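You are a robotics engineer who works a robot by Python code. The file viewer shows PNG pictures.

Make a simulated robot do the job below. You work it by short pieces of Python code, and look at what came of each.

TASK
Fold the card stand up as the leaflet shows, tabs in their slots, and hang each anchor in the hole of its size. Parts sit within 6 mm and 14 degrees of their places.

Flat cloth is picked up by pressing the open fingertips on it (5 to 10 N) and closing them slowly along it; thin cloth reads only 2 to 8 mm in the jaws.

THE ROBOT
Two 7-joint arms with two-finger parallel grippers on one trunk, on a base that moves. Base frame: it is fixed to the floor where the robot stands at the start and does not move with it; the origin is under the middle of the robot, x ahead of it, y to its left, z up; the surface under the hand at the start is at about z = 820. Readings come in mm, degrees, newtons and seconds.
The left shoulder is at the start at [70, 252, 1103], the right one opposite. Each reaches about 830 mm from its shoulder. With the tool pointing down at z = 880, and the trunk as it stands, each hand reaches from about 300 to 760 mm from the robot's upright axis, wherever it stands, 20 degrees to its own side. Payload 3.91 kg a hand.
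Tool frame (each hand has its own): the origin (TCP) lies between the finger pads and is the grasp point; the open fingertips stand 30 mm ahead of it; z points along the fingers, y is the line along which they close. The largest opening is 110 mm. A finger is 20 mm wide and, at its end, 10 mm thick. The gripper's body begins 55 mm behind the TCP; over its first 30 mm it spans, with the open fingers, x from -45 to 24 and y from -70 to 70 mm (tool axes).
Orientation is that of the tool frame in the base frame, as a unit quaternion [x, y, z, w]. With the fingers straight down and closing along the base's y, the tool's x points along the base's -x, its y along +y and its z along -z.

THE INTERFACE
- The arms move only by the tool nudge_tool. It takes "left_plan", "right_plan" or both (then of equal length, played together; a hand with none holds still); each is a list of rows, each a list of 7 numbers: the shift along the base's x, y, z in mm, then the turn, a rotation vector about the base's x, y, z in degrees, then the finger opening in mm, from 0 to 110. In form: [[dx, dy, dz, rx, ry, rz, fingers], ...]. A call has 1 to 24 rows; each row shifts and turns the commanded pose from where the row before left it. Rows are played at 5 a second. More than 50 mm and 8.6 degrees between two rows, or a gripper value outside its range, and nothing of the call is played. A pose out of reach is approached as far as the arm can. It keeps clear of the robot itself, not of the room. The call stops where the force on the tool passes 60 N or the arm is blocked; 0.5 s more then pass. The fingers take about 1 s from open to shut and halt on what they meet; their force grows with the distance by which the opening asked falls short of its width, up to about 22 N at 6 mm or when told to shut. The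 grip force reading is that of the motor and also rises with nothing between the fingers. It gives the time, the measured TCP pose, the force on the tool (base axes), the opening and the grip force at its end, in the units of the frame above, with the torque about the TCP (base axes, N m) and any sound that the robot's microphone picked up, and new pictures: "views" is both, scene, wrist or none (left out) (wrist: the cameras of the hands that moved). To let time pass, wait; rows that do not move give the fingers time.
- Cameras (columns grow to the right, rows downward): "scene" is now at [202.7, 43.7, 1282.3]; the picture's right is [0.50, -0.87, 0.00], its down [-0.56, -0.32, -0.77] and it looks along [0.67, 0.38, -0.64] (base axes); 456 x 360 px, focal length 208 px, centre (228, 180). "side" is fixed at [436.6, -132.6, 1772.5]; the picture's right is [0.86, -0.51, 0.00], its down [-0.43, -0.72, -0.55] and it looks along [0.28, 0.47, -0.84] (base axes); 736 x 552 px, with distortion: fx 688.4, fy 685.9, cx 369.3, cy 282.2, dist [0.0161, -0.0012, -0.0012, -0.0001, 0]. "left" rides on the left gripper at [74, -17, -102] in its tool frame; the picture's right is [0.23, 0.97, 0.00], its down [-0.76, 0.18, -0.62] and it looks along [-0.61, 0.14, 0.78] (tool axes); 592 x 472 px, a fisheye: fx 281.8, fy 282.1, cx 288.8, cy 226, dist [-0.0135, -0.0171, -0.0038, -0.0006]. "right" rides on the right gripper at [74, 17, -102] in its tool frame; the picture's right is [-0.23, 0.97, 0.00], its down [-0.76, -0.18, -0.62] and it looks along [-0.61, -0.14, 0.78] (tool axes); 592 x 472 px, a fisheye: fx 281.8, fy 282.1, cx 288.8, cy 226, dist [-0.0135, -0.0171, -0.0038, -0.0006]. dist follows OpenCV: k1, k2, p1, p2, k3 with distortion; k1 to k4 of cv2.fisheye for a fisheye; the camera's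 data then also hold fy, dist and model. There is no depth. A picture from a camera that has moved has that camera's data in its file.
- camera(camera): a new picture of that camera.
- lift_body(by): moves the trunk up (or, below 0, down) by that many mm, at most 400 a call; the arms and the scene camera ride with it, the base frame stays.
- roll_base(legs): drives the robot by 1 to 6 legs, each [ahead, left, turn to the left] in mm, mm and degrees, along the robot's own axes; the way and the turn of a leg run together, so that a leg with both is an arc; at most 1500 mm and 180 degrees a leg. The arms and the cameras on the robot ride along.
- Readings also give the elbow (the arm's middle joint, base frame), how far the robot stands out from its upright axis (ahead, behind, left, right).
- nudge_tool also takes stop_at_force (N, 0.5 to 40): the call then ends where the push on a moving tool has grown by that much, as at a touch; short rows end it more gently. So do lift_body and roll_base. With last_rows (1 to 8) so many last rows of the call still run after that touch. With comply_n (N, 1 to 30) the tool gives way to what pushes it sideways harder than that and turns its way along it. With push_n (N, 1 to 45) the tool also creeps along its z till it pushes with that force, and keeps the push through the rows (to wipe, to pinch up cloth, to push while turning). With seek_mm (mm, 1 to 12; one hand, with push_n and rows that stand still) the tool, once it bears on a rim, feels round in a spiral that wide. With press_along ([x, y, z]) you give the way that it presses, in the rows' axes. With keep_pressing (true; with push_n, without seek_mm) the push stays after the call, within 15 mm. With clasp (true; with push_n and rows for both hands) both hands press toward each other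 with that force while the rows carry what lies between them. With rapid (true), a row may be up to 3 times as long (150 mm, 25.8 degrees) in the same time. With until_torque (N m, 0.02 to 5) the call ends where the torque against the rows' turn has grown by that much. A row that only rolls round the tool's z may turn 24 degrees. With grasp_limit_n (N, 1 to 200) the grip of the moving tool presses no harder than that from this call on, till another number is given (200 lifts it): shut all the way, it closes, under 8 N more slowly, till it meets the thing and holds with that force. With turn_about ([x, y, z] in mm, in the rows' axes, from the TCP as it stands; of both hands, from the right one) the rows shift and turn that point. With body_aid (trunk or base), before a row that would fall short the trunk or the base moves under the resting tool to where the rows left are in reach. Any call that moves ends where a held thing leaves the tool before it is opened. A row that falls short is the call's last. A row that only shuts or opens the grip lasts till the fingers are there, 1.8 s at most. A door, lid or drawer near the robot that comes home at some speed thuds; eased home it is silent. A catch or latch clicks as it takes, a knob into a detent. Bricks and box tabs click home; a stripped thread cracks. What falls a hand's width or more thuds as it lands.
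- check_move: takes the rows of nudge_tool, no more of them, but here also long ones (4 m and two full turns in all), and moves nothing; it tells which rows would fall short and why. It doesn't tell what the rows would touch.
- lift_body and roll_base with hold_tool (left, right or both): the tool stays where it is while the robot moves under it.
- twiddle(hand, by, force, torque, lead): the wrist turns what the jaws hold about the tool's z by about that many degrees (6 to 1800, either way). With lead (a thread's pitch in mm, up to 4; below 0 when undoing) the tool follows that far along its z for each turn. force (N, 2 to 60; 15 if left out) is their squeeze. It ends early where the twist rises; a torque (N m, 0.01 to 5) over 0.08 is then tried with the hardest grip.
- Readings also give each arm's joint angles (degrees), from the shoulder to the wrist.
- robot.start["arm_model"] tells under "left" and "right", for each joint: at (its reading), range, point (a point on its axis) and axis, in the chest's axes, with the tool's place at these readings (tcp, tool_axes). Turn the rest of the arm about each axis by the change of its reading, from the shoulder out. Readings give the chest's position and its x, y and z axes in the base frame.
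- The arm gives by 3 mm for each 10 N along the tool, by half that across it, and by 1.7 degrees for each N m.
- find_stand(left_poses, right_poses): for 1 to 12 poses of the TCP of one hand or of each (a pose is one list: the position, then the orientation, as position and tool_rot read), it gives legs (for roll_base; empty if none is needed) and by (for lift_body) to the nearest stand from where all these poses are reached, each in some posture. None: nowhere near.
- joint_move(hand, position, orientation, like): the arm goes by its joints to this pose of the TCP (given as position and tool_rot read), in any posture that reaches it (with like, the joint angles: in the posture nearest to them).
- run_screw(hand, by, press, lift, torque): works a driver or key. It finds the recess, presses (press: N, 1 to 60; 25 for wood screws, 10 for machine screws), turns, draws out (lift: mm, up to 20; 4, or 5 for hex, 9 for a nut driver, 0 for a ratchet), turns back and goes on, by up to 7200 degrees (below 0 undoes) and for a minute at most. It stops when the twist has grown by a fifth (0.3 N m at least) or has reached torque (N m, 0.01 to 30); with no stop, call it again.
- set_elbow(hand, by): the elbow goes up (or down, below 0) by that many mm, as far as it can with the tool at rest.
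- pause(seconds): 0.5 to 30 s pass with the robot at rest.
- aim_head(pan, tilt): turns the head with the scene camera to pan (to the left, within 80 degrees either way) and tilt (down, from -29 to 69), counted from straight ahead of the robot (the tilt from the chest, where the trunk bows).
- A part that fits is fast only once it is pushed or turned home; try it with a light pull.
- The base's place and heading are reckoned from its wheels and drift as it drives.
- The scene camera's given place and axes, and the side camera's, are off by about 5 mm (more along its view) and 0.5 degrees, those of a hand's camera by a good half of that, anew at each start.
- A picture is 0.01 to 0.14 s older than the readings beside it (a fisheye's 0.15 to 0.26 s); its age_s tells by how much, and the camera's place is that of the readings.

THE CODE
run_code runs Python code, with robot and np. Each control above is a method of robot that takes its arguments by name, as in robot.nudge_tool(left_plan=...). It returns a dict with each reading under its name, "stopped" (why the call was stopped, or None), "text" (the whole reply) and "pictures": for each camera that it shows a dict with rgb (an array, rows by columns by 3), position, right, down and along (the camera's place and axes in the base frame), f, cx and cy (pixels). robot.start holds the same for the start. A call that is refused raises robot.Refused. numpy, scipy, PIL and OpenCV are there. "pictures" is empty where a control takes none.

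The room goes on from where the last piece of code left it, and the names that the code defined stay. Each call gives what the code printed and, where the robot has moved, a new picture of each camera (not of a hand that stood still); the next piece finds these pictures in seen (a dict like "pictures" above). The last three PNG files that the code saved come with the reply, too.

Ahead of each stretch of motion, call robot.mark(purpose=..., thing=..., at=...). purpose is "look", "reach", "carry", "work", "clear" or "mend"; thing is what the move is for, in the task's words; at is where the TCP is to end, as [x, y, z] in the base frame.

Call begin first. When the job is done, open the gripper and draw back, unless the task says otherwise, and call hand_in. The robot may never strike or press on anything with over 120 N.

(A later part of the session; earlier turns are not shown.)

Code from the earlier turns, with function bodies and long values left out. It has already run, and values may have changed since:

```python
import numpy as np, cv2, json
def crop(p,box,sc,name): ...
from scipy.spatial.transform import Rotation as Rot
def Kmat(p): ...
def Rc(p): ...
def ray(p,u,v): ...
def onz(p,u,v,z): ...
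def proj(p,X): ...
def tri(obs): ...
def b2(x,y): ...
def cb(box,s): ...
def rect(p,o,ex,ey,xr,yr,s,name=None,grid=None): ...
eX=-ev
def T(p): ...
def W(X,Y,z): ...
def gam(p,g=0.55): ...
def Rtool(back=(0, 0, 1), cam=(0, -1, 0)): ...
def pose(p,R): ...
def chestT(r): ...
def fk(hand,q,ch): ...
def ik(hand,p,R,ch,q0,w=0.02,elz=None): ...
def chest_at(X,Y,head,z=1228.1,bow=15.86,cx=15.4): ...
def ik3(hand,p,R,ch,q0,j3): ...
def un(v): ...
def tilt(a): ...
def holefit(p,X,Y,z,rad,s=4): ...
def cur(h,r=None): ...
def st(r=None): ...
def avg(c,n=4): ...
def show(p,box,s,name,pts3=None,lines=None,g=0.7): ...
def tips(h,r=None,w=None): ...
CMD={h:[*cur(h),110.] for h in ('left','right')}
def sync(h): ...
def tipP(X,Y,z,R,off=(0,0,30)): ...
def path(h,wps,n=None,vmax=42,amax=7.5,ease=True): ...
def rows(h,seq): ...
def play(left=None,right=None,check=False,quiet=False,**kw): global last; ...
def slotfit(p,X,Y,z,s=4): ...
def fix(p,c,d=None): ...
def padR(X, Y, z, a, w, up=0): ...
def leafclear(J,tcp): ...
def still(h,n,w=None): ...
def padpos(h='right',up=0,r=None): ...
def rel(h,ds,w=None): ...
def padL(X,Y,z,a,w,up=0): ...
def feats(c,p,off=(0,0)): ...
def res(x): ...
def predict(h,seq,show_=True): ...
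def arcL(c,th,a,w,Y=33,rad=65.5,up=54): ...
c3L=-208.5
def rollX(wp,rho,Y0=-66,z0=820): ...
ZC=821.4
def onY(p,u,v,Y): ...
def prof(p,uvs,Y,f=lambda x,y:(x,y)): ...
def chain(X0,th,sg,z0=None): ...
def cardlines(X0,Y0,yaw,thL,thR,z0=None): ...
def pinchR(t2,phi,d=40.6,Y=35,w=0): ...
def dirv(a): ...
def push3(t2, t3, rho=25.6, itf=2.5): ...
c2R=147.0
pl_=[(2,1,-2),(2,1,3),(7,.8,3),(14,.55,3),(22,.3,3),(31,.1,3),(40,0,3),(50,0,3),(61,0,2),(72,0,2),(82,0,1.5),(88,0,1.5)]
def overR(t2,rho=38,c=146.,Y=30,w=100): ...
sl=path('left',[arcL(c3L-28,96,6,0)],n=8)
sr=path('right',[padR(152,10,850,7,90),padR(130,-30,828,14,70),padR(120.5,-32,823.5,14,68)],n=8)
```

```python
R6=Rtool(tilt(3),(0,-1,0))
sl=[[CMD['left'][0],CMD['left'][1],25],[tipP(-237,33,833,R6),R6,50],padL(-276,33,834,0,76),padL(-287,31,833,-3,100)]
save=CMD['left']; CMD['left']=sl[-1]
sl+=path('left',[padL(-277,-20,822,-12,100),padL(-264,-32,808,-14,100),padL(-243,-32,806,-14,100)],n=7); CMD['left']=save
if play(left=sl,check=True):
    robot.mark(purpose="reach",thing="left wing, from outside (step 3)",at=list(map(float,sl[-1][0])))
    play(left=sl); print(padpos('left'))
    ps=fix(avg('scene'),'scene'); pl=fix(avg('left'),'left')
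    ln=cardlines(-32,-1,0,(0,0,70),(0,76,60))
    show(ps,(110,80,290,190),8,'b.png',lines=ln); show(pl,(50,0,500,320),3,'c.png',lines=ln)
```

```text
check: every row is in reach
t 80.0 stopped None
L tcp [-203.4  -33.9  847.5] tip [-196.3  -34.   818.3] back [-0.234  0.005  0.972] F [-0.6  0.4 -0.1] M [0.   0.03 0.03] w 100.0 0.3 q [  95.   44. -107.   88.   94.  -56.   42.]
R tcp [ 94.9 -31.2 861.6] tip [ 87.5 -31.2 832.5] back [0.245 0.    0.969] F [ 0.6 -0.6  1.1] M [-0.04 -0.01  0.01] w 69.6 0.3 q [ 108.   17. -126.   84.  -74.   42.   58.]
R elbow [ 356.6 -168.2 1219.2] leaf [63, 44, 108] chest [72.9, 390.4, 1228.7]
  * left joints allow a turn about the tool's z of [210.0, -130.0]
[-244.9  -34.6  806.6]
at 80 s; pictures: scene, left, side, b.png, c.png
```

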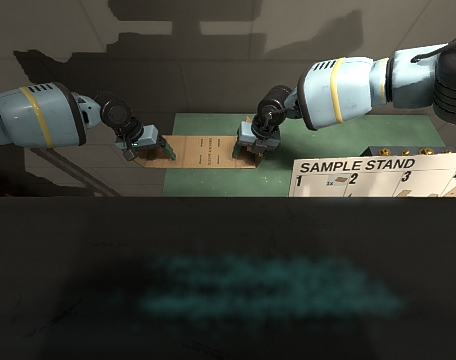

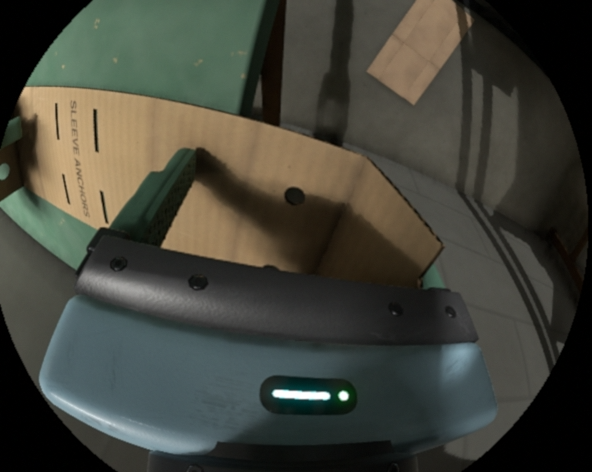

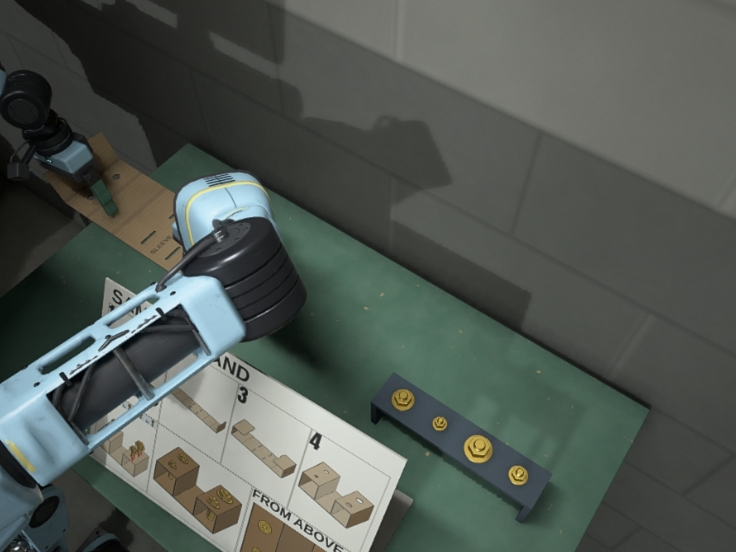

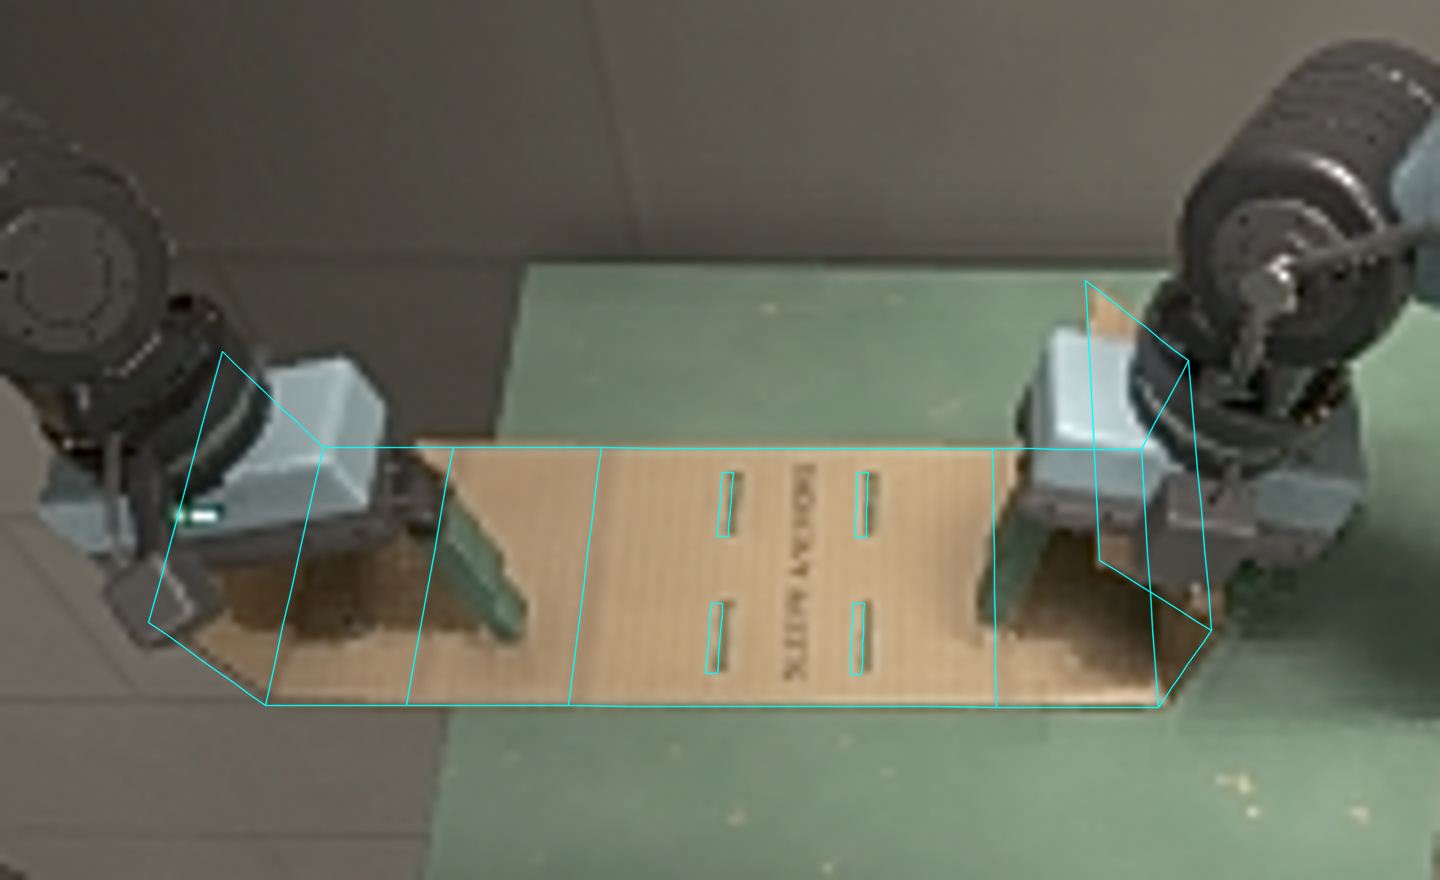

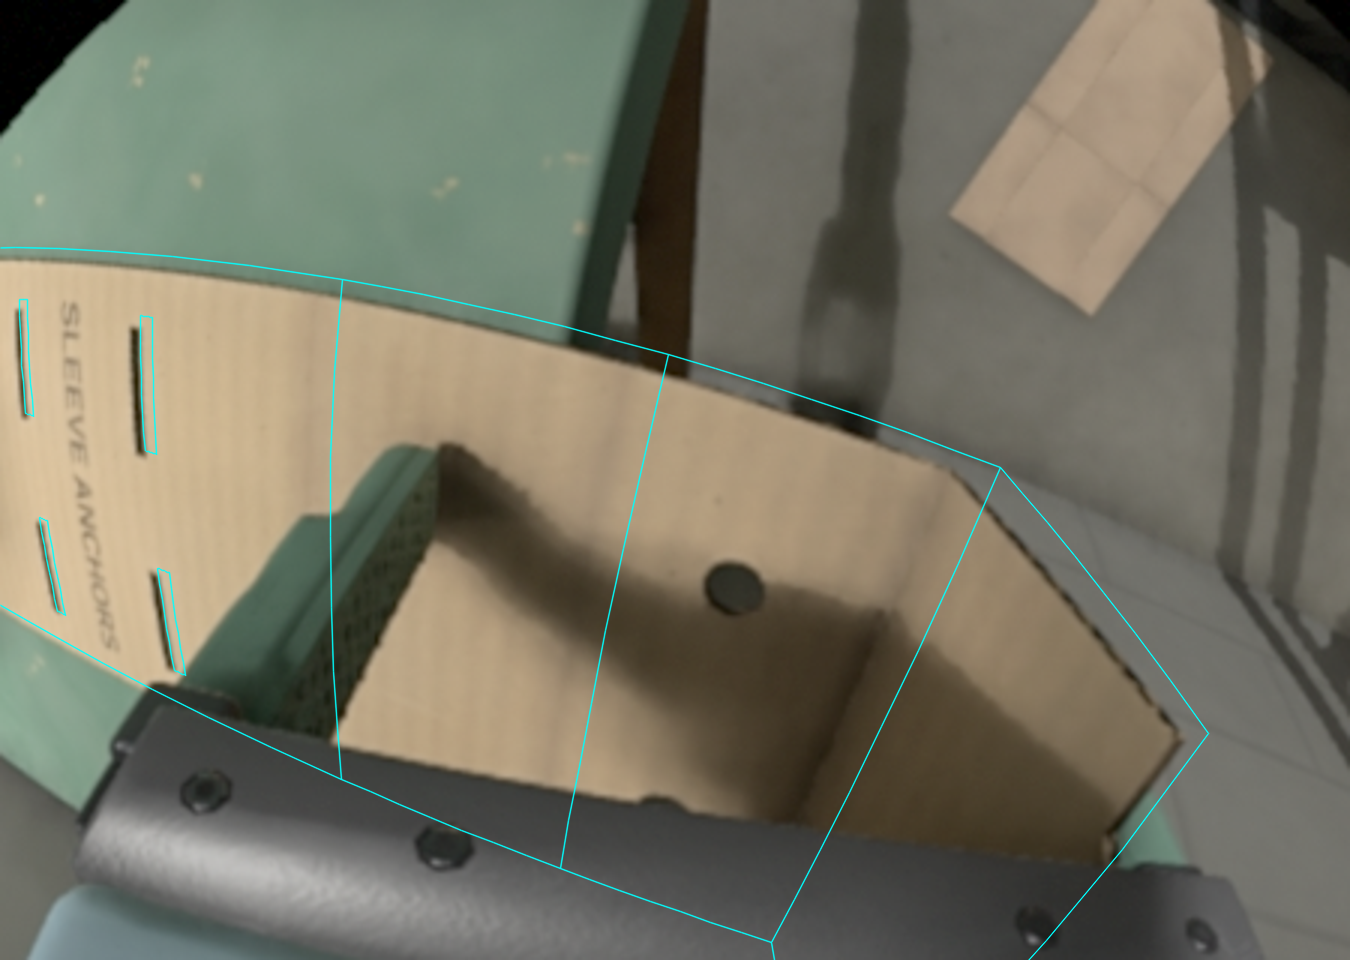

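```python
c2L=-176.5
pl_=[(0,-4),(1,2),(6,3),(13,3),(21,3),(30,3),(40,3),(50,3),(61,2),(72,2),(82,1.5),(88,1.5)]
sl=[padL(c2L-56*np.cos(np.radians(t2))-1.4+i,-32,ZC+56*np.sin(np.radians(t2)),np.interp(t2,[30,88],[-14,0]),100,up=16) for t2,i in pl_]
if play(left=sl,check=True):
    robot.mark(purpose="work",thing="left wing, second crease (step 3)",at=list(map(float,sl[-1][0])))
    play(left=sl); print(padpos('left'))
    ps=fix(avg('scene'),'scene'); pl=fix(avg('left'),'left')
    ln=cardlines(-28,-1,0,(0,88,62),(0,76,60))
    show(ps,(110,80,290,190),8,'b.png',lines=ln); show(pl,(50,0,500,320),3,'c.png',lines=ln)
```

```text
check: every row is in reach
t 82.8 stopped None
L tcp [-129.1  -31.8  891.3] tip [-129.5  -32.   861.3] back [0.013 0.005 1.   ] F [-2.1  0.5  1. ] M [-0.01  0.06 -0.06] w 100.0 1.1 q [ 103.   30. -110.   90.   87.  -69.   62.]
R tcp [ 94.4 -31.1 860.1] tip [ 87.1 -31.1 831. ] back [0.243 0.001 0.97 ] F [ 3.5 -0.1  0.1] M [-0.   -0.08 -0.01] w 67.7 1.7 q [ 108.   17. -126.   84.  -74.   42.   58.]
R elbow [ 356.5 -168.4 1219.2] leaf [63, 44, 109] chest [72.7, 390.4, 1229.0]
  * left joints allow a turn about the tool's z of [230.0, -110.0]
[-179.5  -32.4  862. ]
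at 83 s; pictures: scene, left, side, b.png, c.png
```

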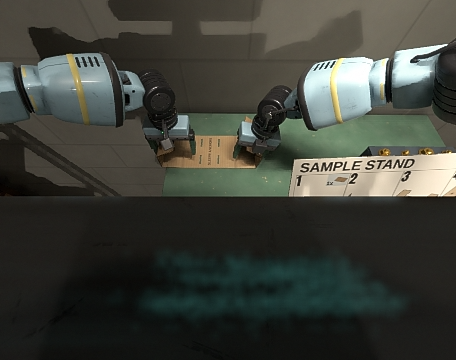

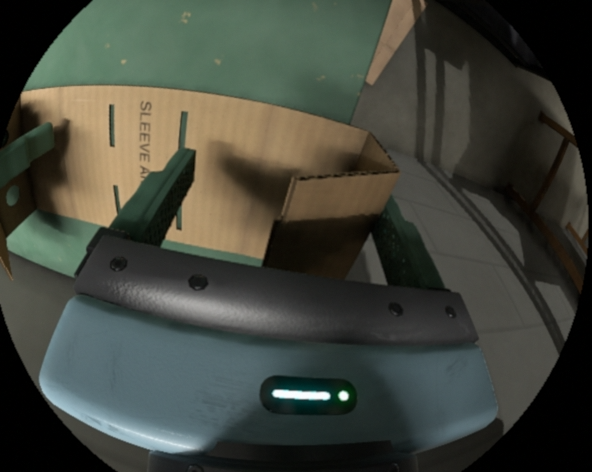

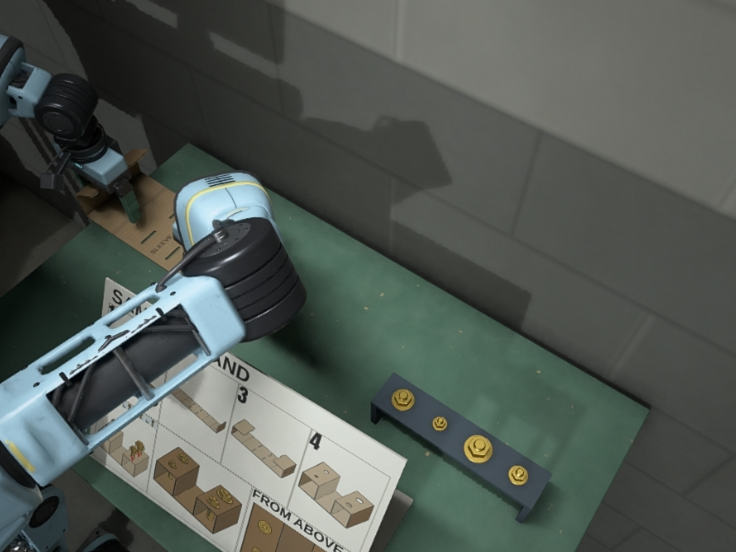

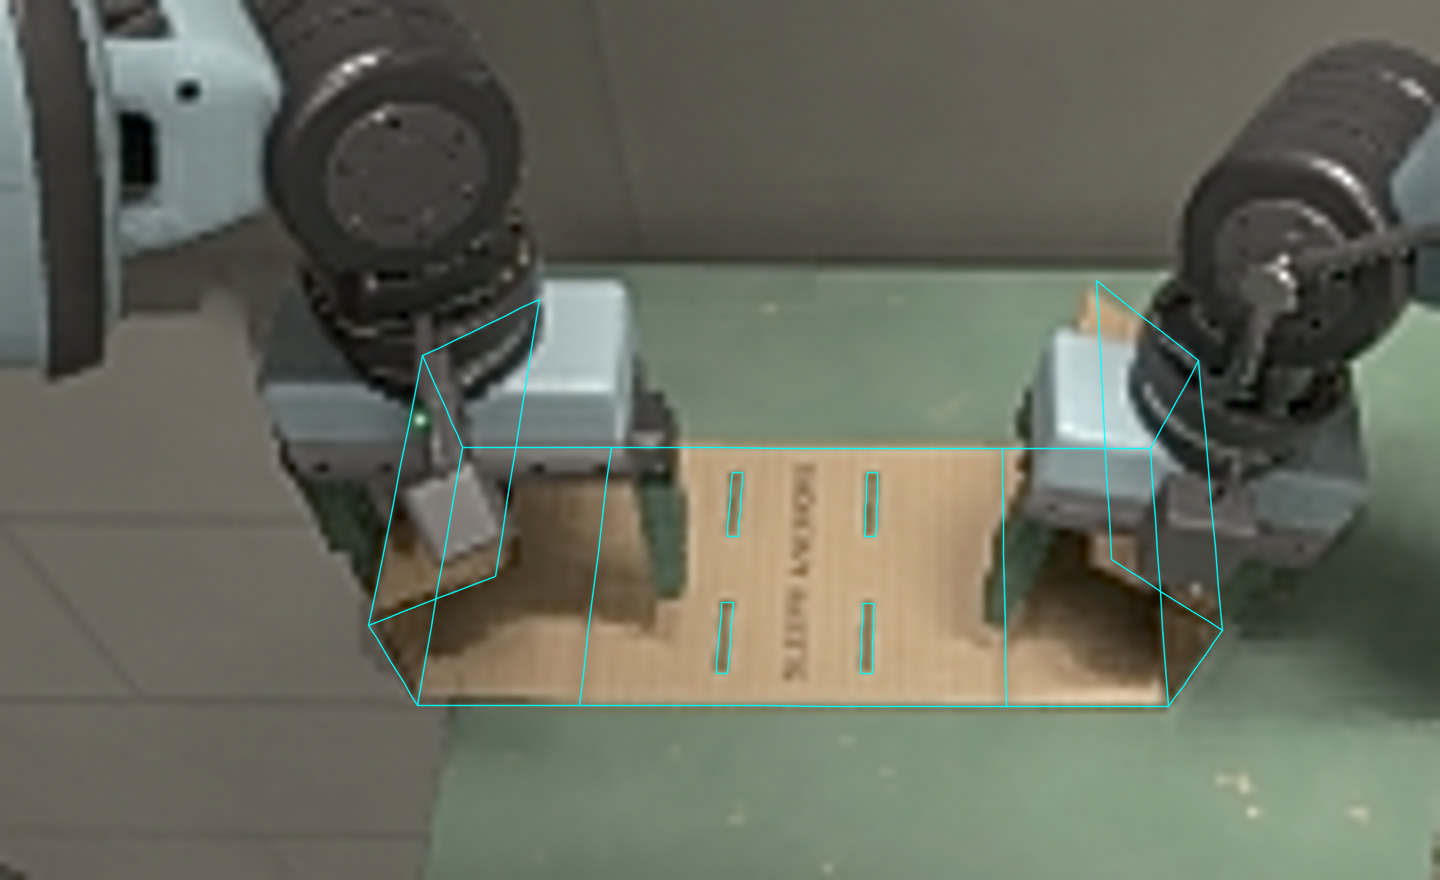

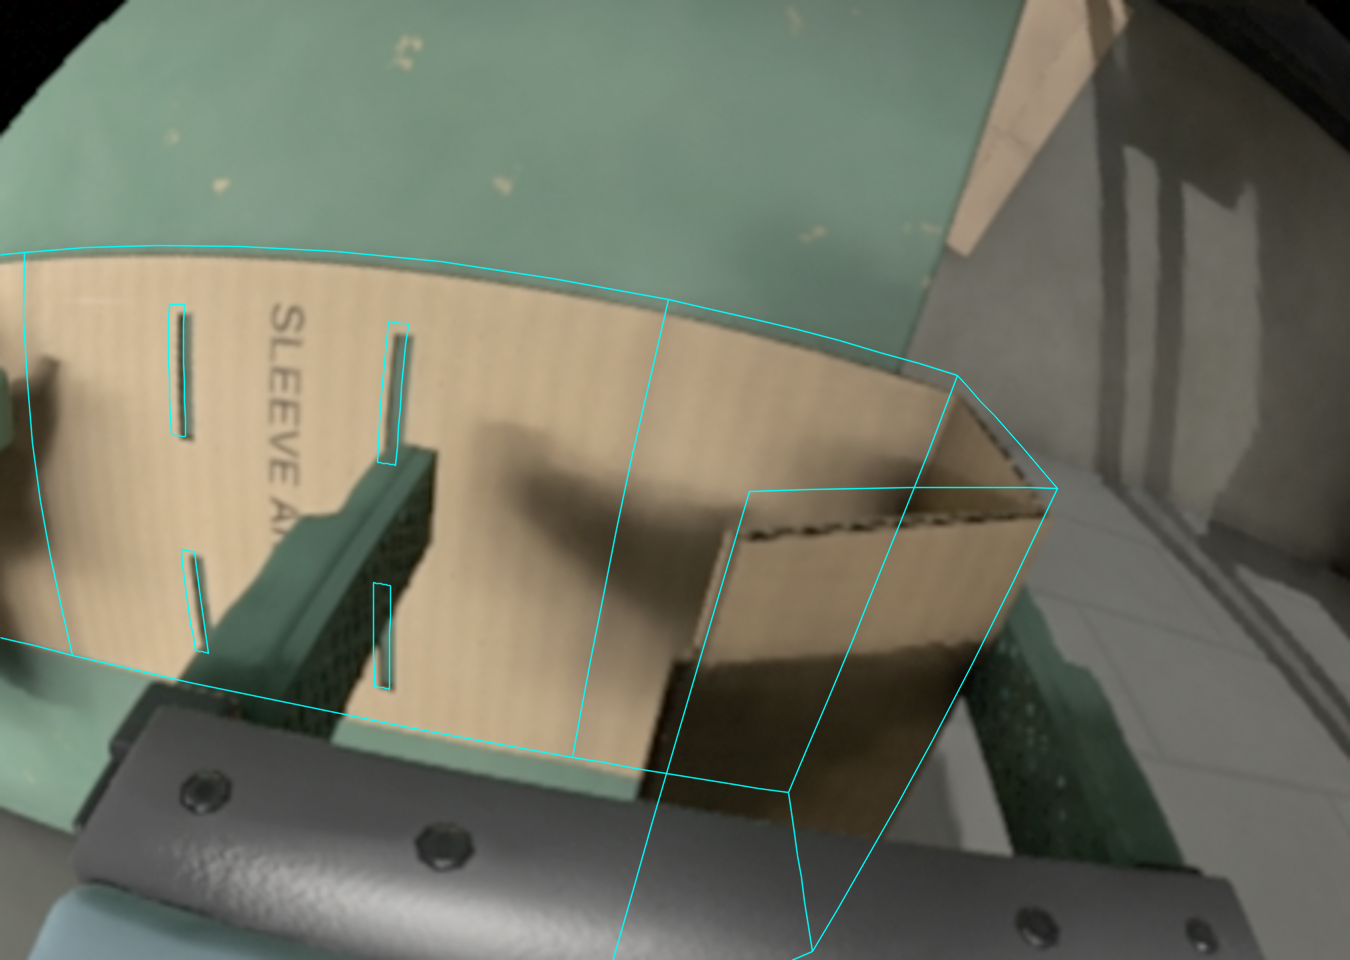

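```python
c2L=-177.5
def overL(t2,rho=38,Y=-32,w=100):
    q=rho*dirv(t2)+0.5*dirv(t2-90); return padL(c2L-q[0],Y,ZC+q[1],0,w)
sl=[overL(t,r) for t,r in ((94,40),(105,39),(118,38),(131,38),(142,38),(148,38),(148,38),(139,38),(120,38),(98,38),(78,38))]
save=CMD['left']; CMD['left']=sl[-1]
sl+=path('left',[padL(-193,-32,850,-5,102),padL(-190,-32,830,-11,104),padL(-186,-32,ZC,-12,106,up=12)],n=6); CMD['left']=save
if play(left=sl,check=True):
    play(left=sl); print(padpos('left'))
    ps=fix(avg('scene'),'scene'); pl=fix(avg('left'),'left')
    ln=cardlines(-29,0,0,(0,82,70),(0,76,60))
    show(ps,(110,80,290,190),8,'b.png',lines=ln); show(pl,(50,0,500,320),3,'c.png',lines=ln)
```

```text
check: every row is in reach
t 86.6 stopped None
L tcp [-138.4  -32.7  849.9] tip [-132.4  -32.8  820.5] back [-0.2    0.005  0.98 ] F [0.4 0.9 0.8] M [-0.01  0.01  0.02] w 105.7 0.0 q [  96.   35. -108.   88.   90.  -57.   52.]
R tcp [ 93.9 -31.2 860.4] tip [ 86.4 -31.2 831.3] back [0.248 0.001 0.969] F [-0.1 -0.3  0.2] M [0.01 0.01 0.01] w 67.0 0.2 q [ 108.   17. -126.   84.  -74.   42.   58.]
R elbow [ 357.1 -168.5 1219. ] leaf [63, 44, 108] chest [72.8, 390.4, 1228.9]
  * left joints allow a turn about the tool's z of [220.0, -120.0]
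[-184.2  -33.   809.9]
at 87 s; pictures: scene, left, side, b.png, c.png
```

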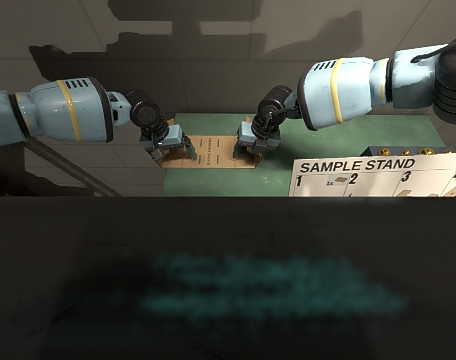

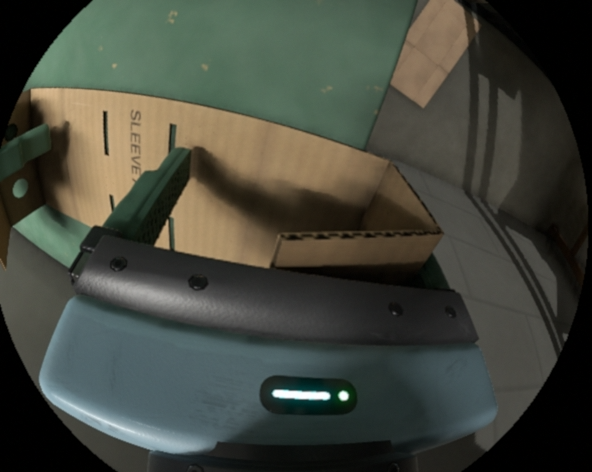

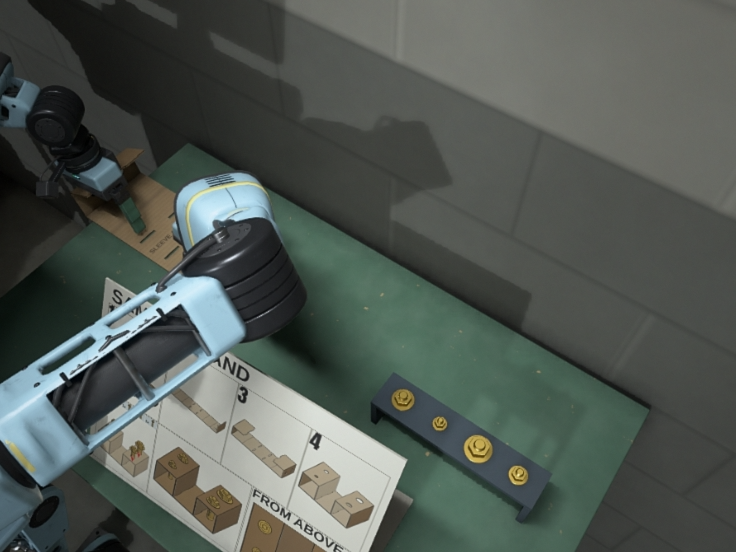

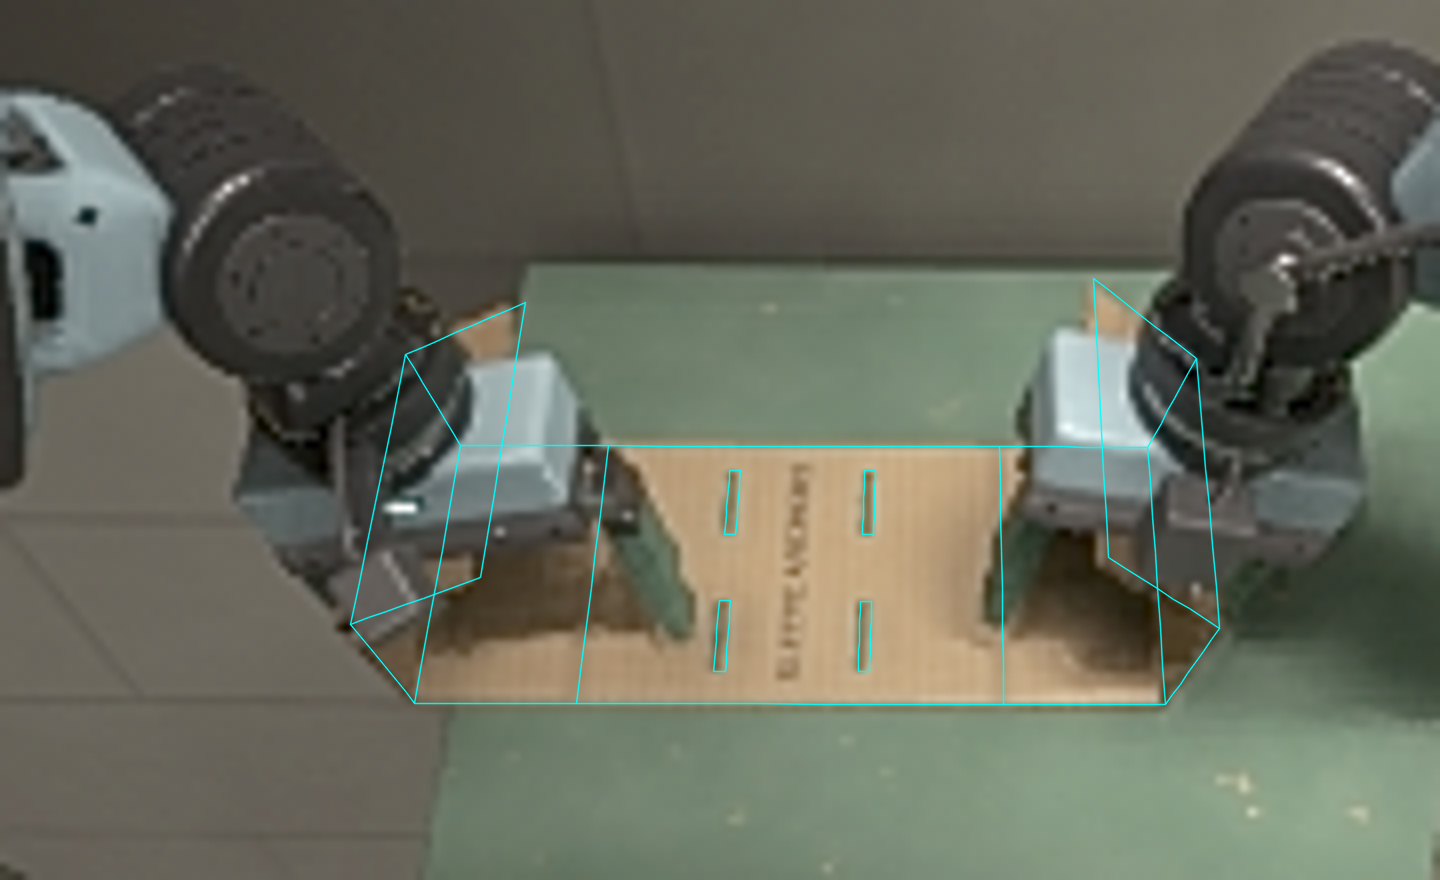

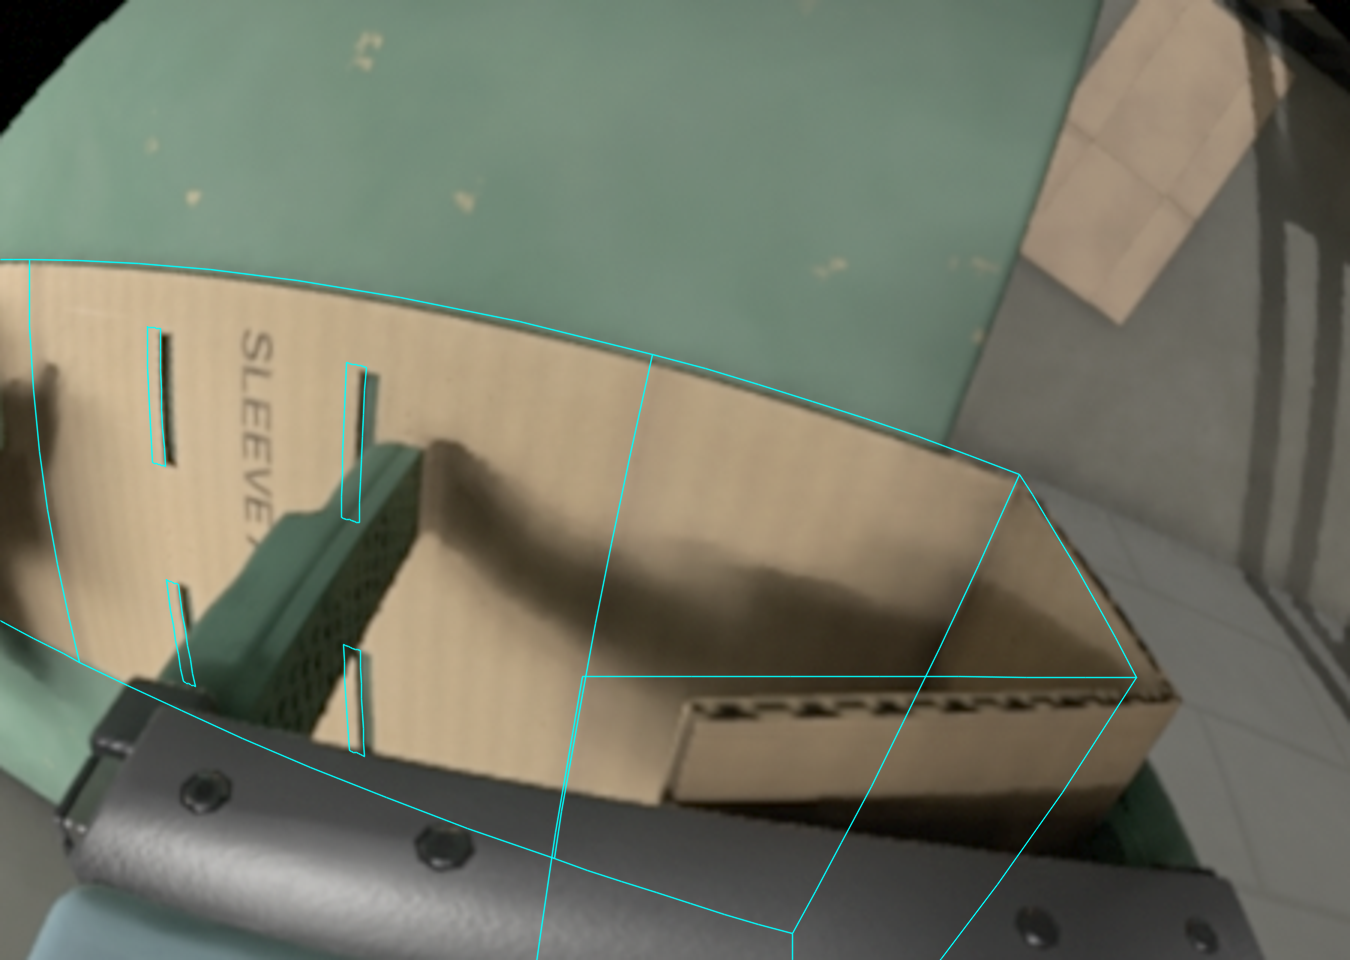

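```python
def padLb(X,Y,z,a,b,w,up=0):
    R=Rot.from_rotvec(eX*np.radians(b)).as_matrix()@Rtool(tilt(a),(0,-1,0)); sg=-np.sign(R[:,1]@eX)
    return [W(X,Y,z)-R@np.array([0,sg*w/2,30-up]),R,w]
c1L=-114.5
pl_=[(0,-2,12),(2,2,12),(7,3,12),(14,3,12),(22,3,12),(31,3,12),(40,3,12),(49,3,12),(58,2.5,12),(66,2,15),(73,2,20),(79,1.5,26),(84,1.5,33),(87,1,38)]
sl=[padLb(c1L-64*np.cos(np.radians(t))-1.4+i,-32-(u-12)*.34,ZC+64*np.sin(np.radians(t)),np.interp(t,[25,80],[-12,0]),np.interp(t,[25,84],[0,18]),110,up=u) for t,i,u in pl_]
if play(left=sl,check=True):
    robot.mark(purpose="work",thing="left wing, rolled over (step 4)",at=list(map(float,sl[-1][0])))
    play(left=sl); print(padpos('left'))
    ps=fix(avg('scene'),'scene'); pl=fix(avg('left'),'left'); pr=fix(avg('right'),'right')
    ln=cardlines(-30,1,0,(87,74,62),(0,76,60))
    show(pr,(0,0,300,290),3,'a.png',lines=ln); show(ps,(110,80,290,190),8,'b.png',lines=ln); show(pl,(50,0,500,320),3,'c.png',lines=ln)
```

```text
check: every row is in reach
t 89.8 stopped None
L tcp [-63.9 -39.6 876.7] tip [-64.1 -30.4 848.1] back [ 0.008 -0.306  0.952] F [-1.4 -0.7  0.4] M [0.   0.01 0.01] w 110.1 0.7 q [ 102.   24. -114.  100.   62.  -63.   88.]
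R tcp [ 93.9 -31.1 860.6] tip [ 86.6 -31.1 831.5] back [0.243 0.    0.97 ] F [ 0.7 -0.3 -0.1] M [-0.01 -0.04 -0.01] w 67.3 0.2 q [ 108.   17. -126.   84.  -74.   42.   58.]
R elbow [ 357.  -168.4 1219.3] leaf [63, 44, 108] chest [72.8, 390.5, 1228.7]
  * left joints allow a turn about the tool's z of [270.0, -150.0]
[-119.1  -30.8  848.5]
at 90 s; pictures: scene, left, side, a.png, b.png, c.png
```

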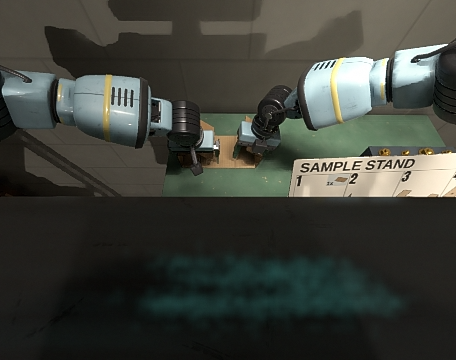

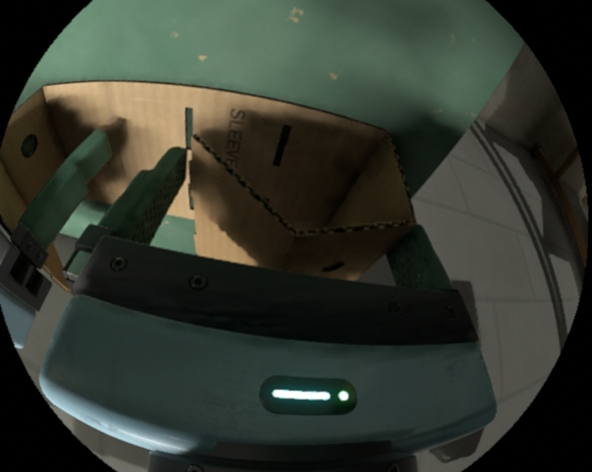

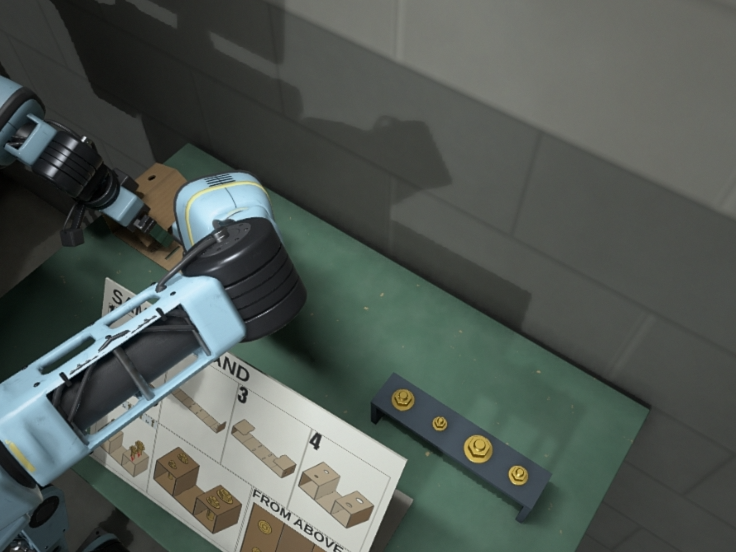

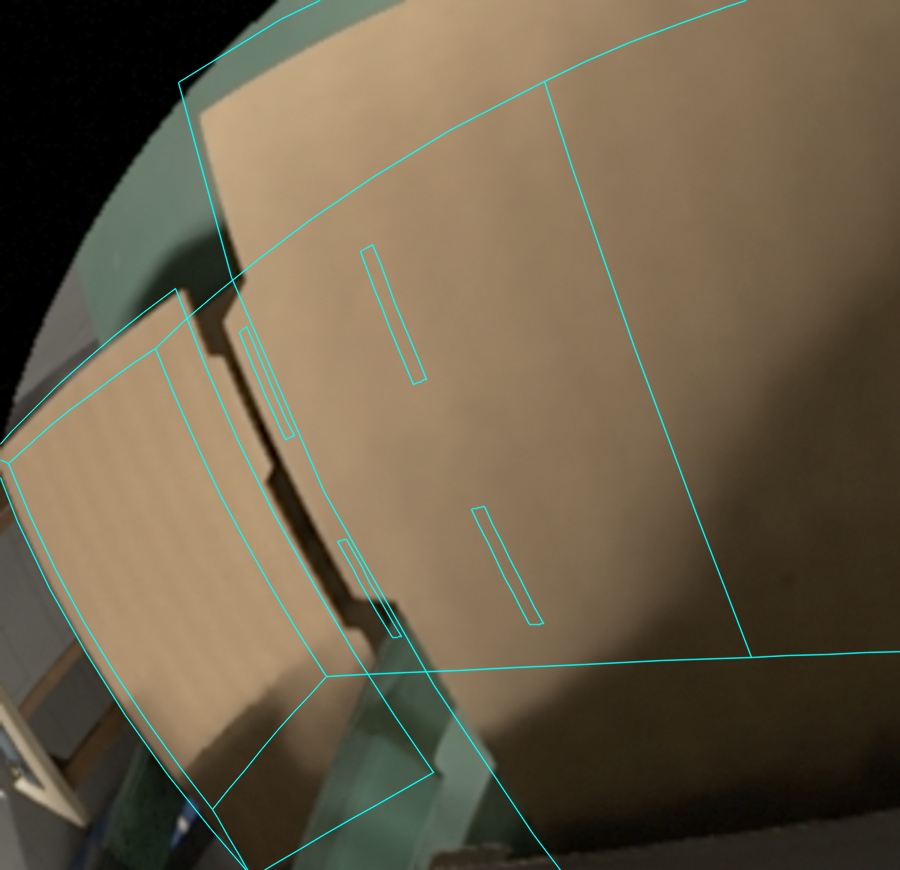

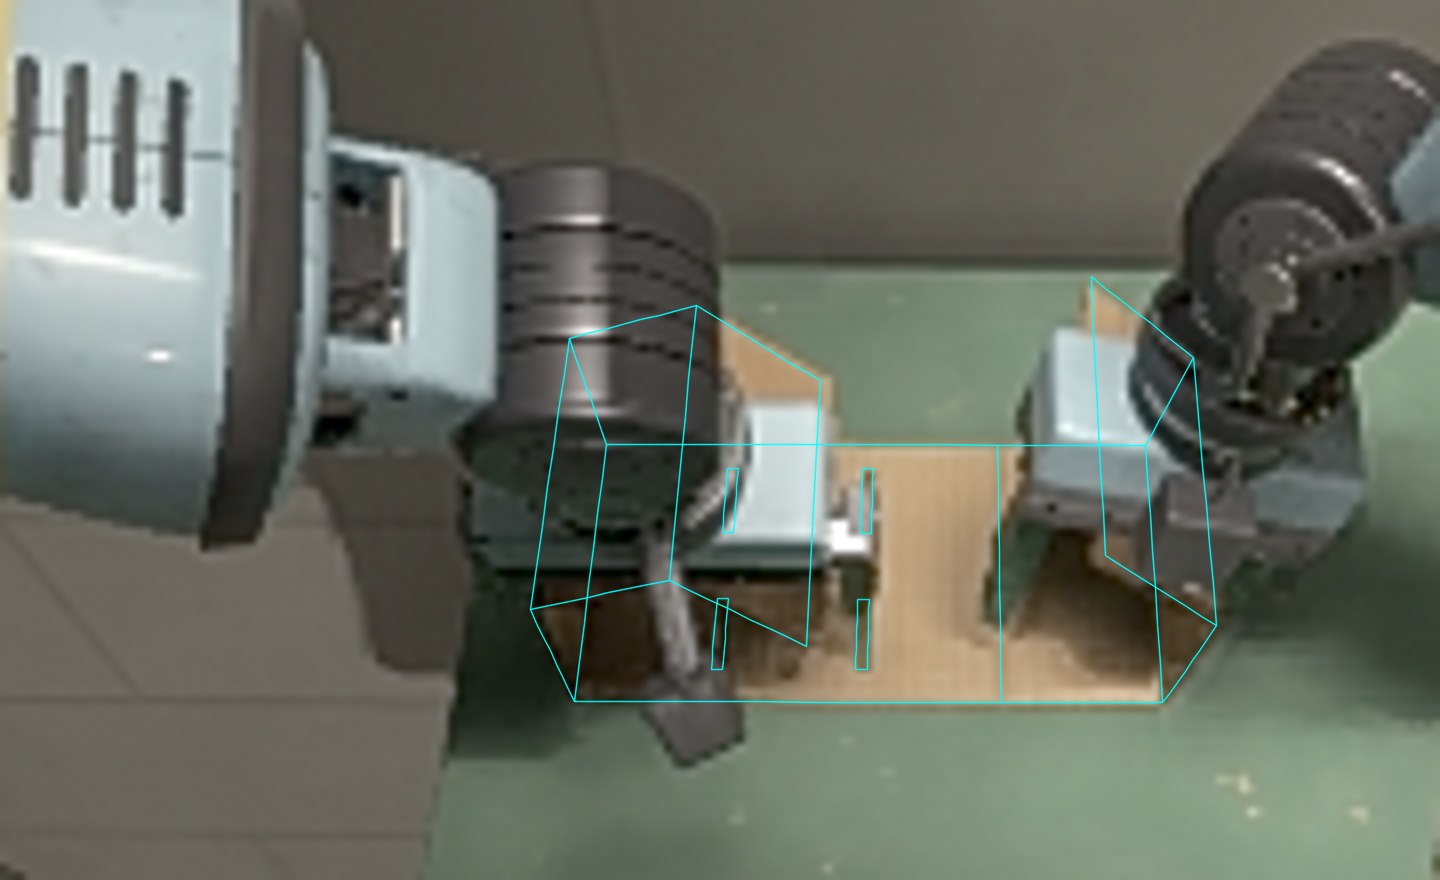

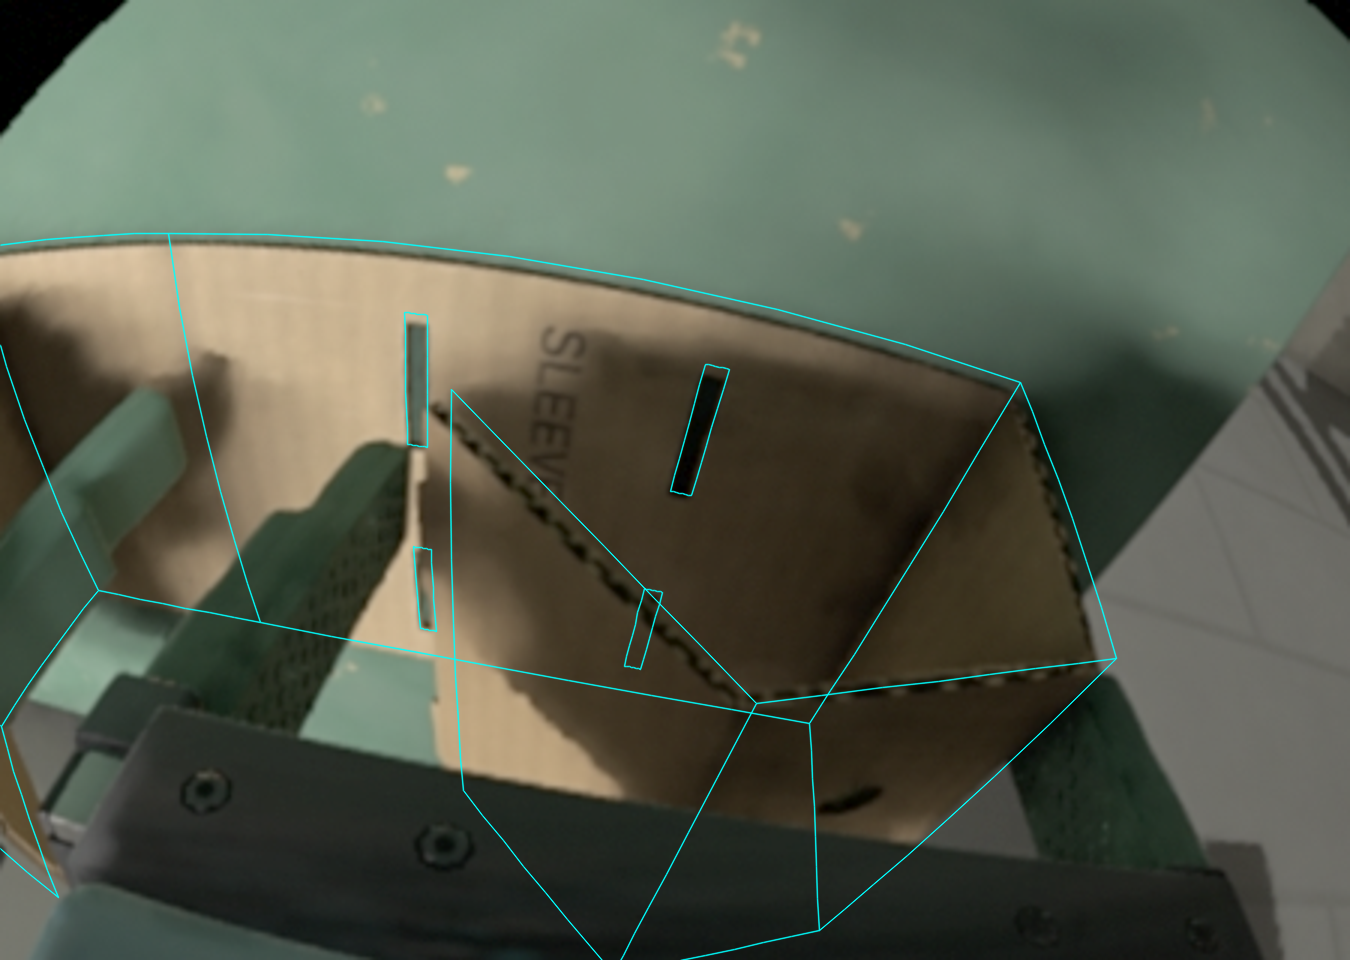

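```python
f=cb((50,0),3)
print(T(onz(pl,*f(1013,393),821.4)),T(onz(pl,*f(200,245),822.8)))
for Y in (-62,-63): prof(pl,[(1014,393),(1092,667),(752,698),(432,405)],Y,f)
for uv in [(407,325),(428,325),(407,446),(705,374),(727,380),(671,492),(692,497)]: print(T(onz(pl,*f(*uv),822.8)),end=' ')
print(T(tips('left'))[[0,4,8,12]])
```

```text
[-114.5  -61.1  821.4] [ 45.6 -61.9 822.8]
pts [[-113.9, 822.9], [-114.5, 886.3], [-64.9, 901.7], [-17.3, 863.0]] len [63.5 52.  61.3] ang [ 90.6  17.2 -39.1]
pts [[-113.0, 824.6], [-113.7, 887.2], [-64.7, 902.4], [-17.7, 864.2]] len [62.6 51.3 60.5] ang [ 90.6  17.2 -39.1]
[  0.6 -46.7 822.8] [ -3.7 -47.4 822.8] [  1.2 -15.  822.8] [-57.  -47.3 822.8] [-61.3 -47.1 822.8] [-56.9 -15.4 822.8] [-61.5 -15.2 822.8] [[  -9.1  -20.5  850.9]
 [  -9.   -39.6  844.7]
 [-119.2  -21.3  851.5]
 [-119.1  -40.3  845.4]]
at 90 s; pictures: none, as the robot has not moved
```

```python
pl_=[(-118,850,-4,110),(-117,852,-7,110),(-117,852,-7,104),(-117,852,-6.5,98),(-117,851,-5,91),(-117,849,-3,84),(-117,847,-1.5,77),(-117,845,0,71),(-116.5,843,0,66),(-116.5,843,0,66)]
sl=[padLb(x,-30,z,a,18,w) for x,z,a,w in pl_]
if play(left=sl,check=True):
    robot.mark(purpose="work",thing="left tabs into their slots (step 4)",at=list(map(float,padLb(-116,-30,829,0,18,59)[0])))
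    play(left=sl); print(padpos('left'))
    pl=fix(avg('left'),'left'); pr=fix(avg('right'),'right')
    show(pr,(0,0,300,290),3,'a.png'); show(pl,(130,60,450,300),4,'c.png',g=.55)
```

```text
check: every row is in reach
t 92.1 stopped None
L tcp [-82.9 -40.7 878.4] tip [-82.2 -31.4 849.9] back [-0.022 -0.31   0.95 ] F [-1.7 -1.9 15.4] M [-0.15 -0.65 -0.22] w 69.6 16.6 q [ 102.   27. -115.  102.   61.  -61.   86.]
R tcp [ 94.9 -31.2 860. ] tip [ 87.7 -31.2 830.9] back [ 0.243 -0.002  0.97 ] F [3.2 1.9 0.6] M [ 0.03 -0.12  0.04] w 67.7 1.4 q [ 108.   17. -126.   84.  -74.   42.   58.]
R elbow [ 359.1 -168.6 1218.1] leaf [62, 44, 109] chest [73.6, 388.0, 1229.0]
  * left joints allow a turn about the tool's z of [270.0, -160.0]
[-117.   -31.4  849.1]
at 92 s; pictures: scene, left, side, a.png, c.png
```

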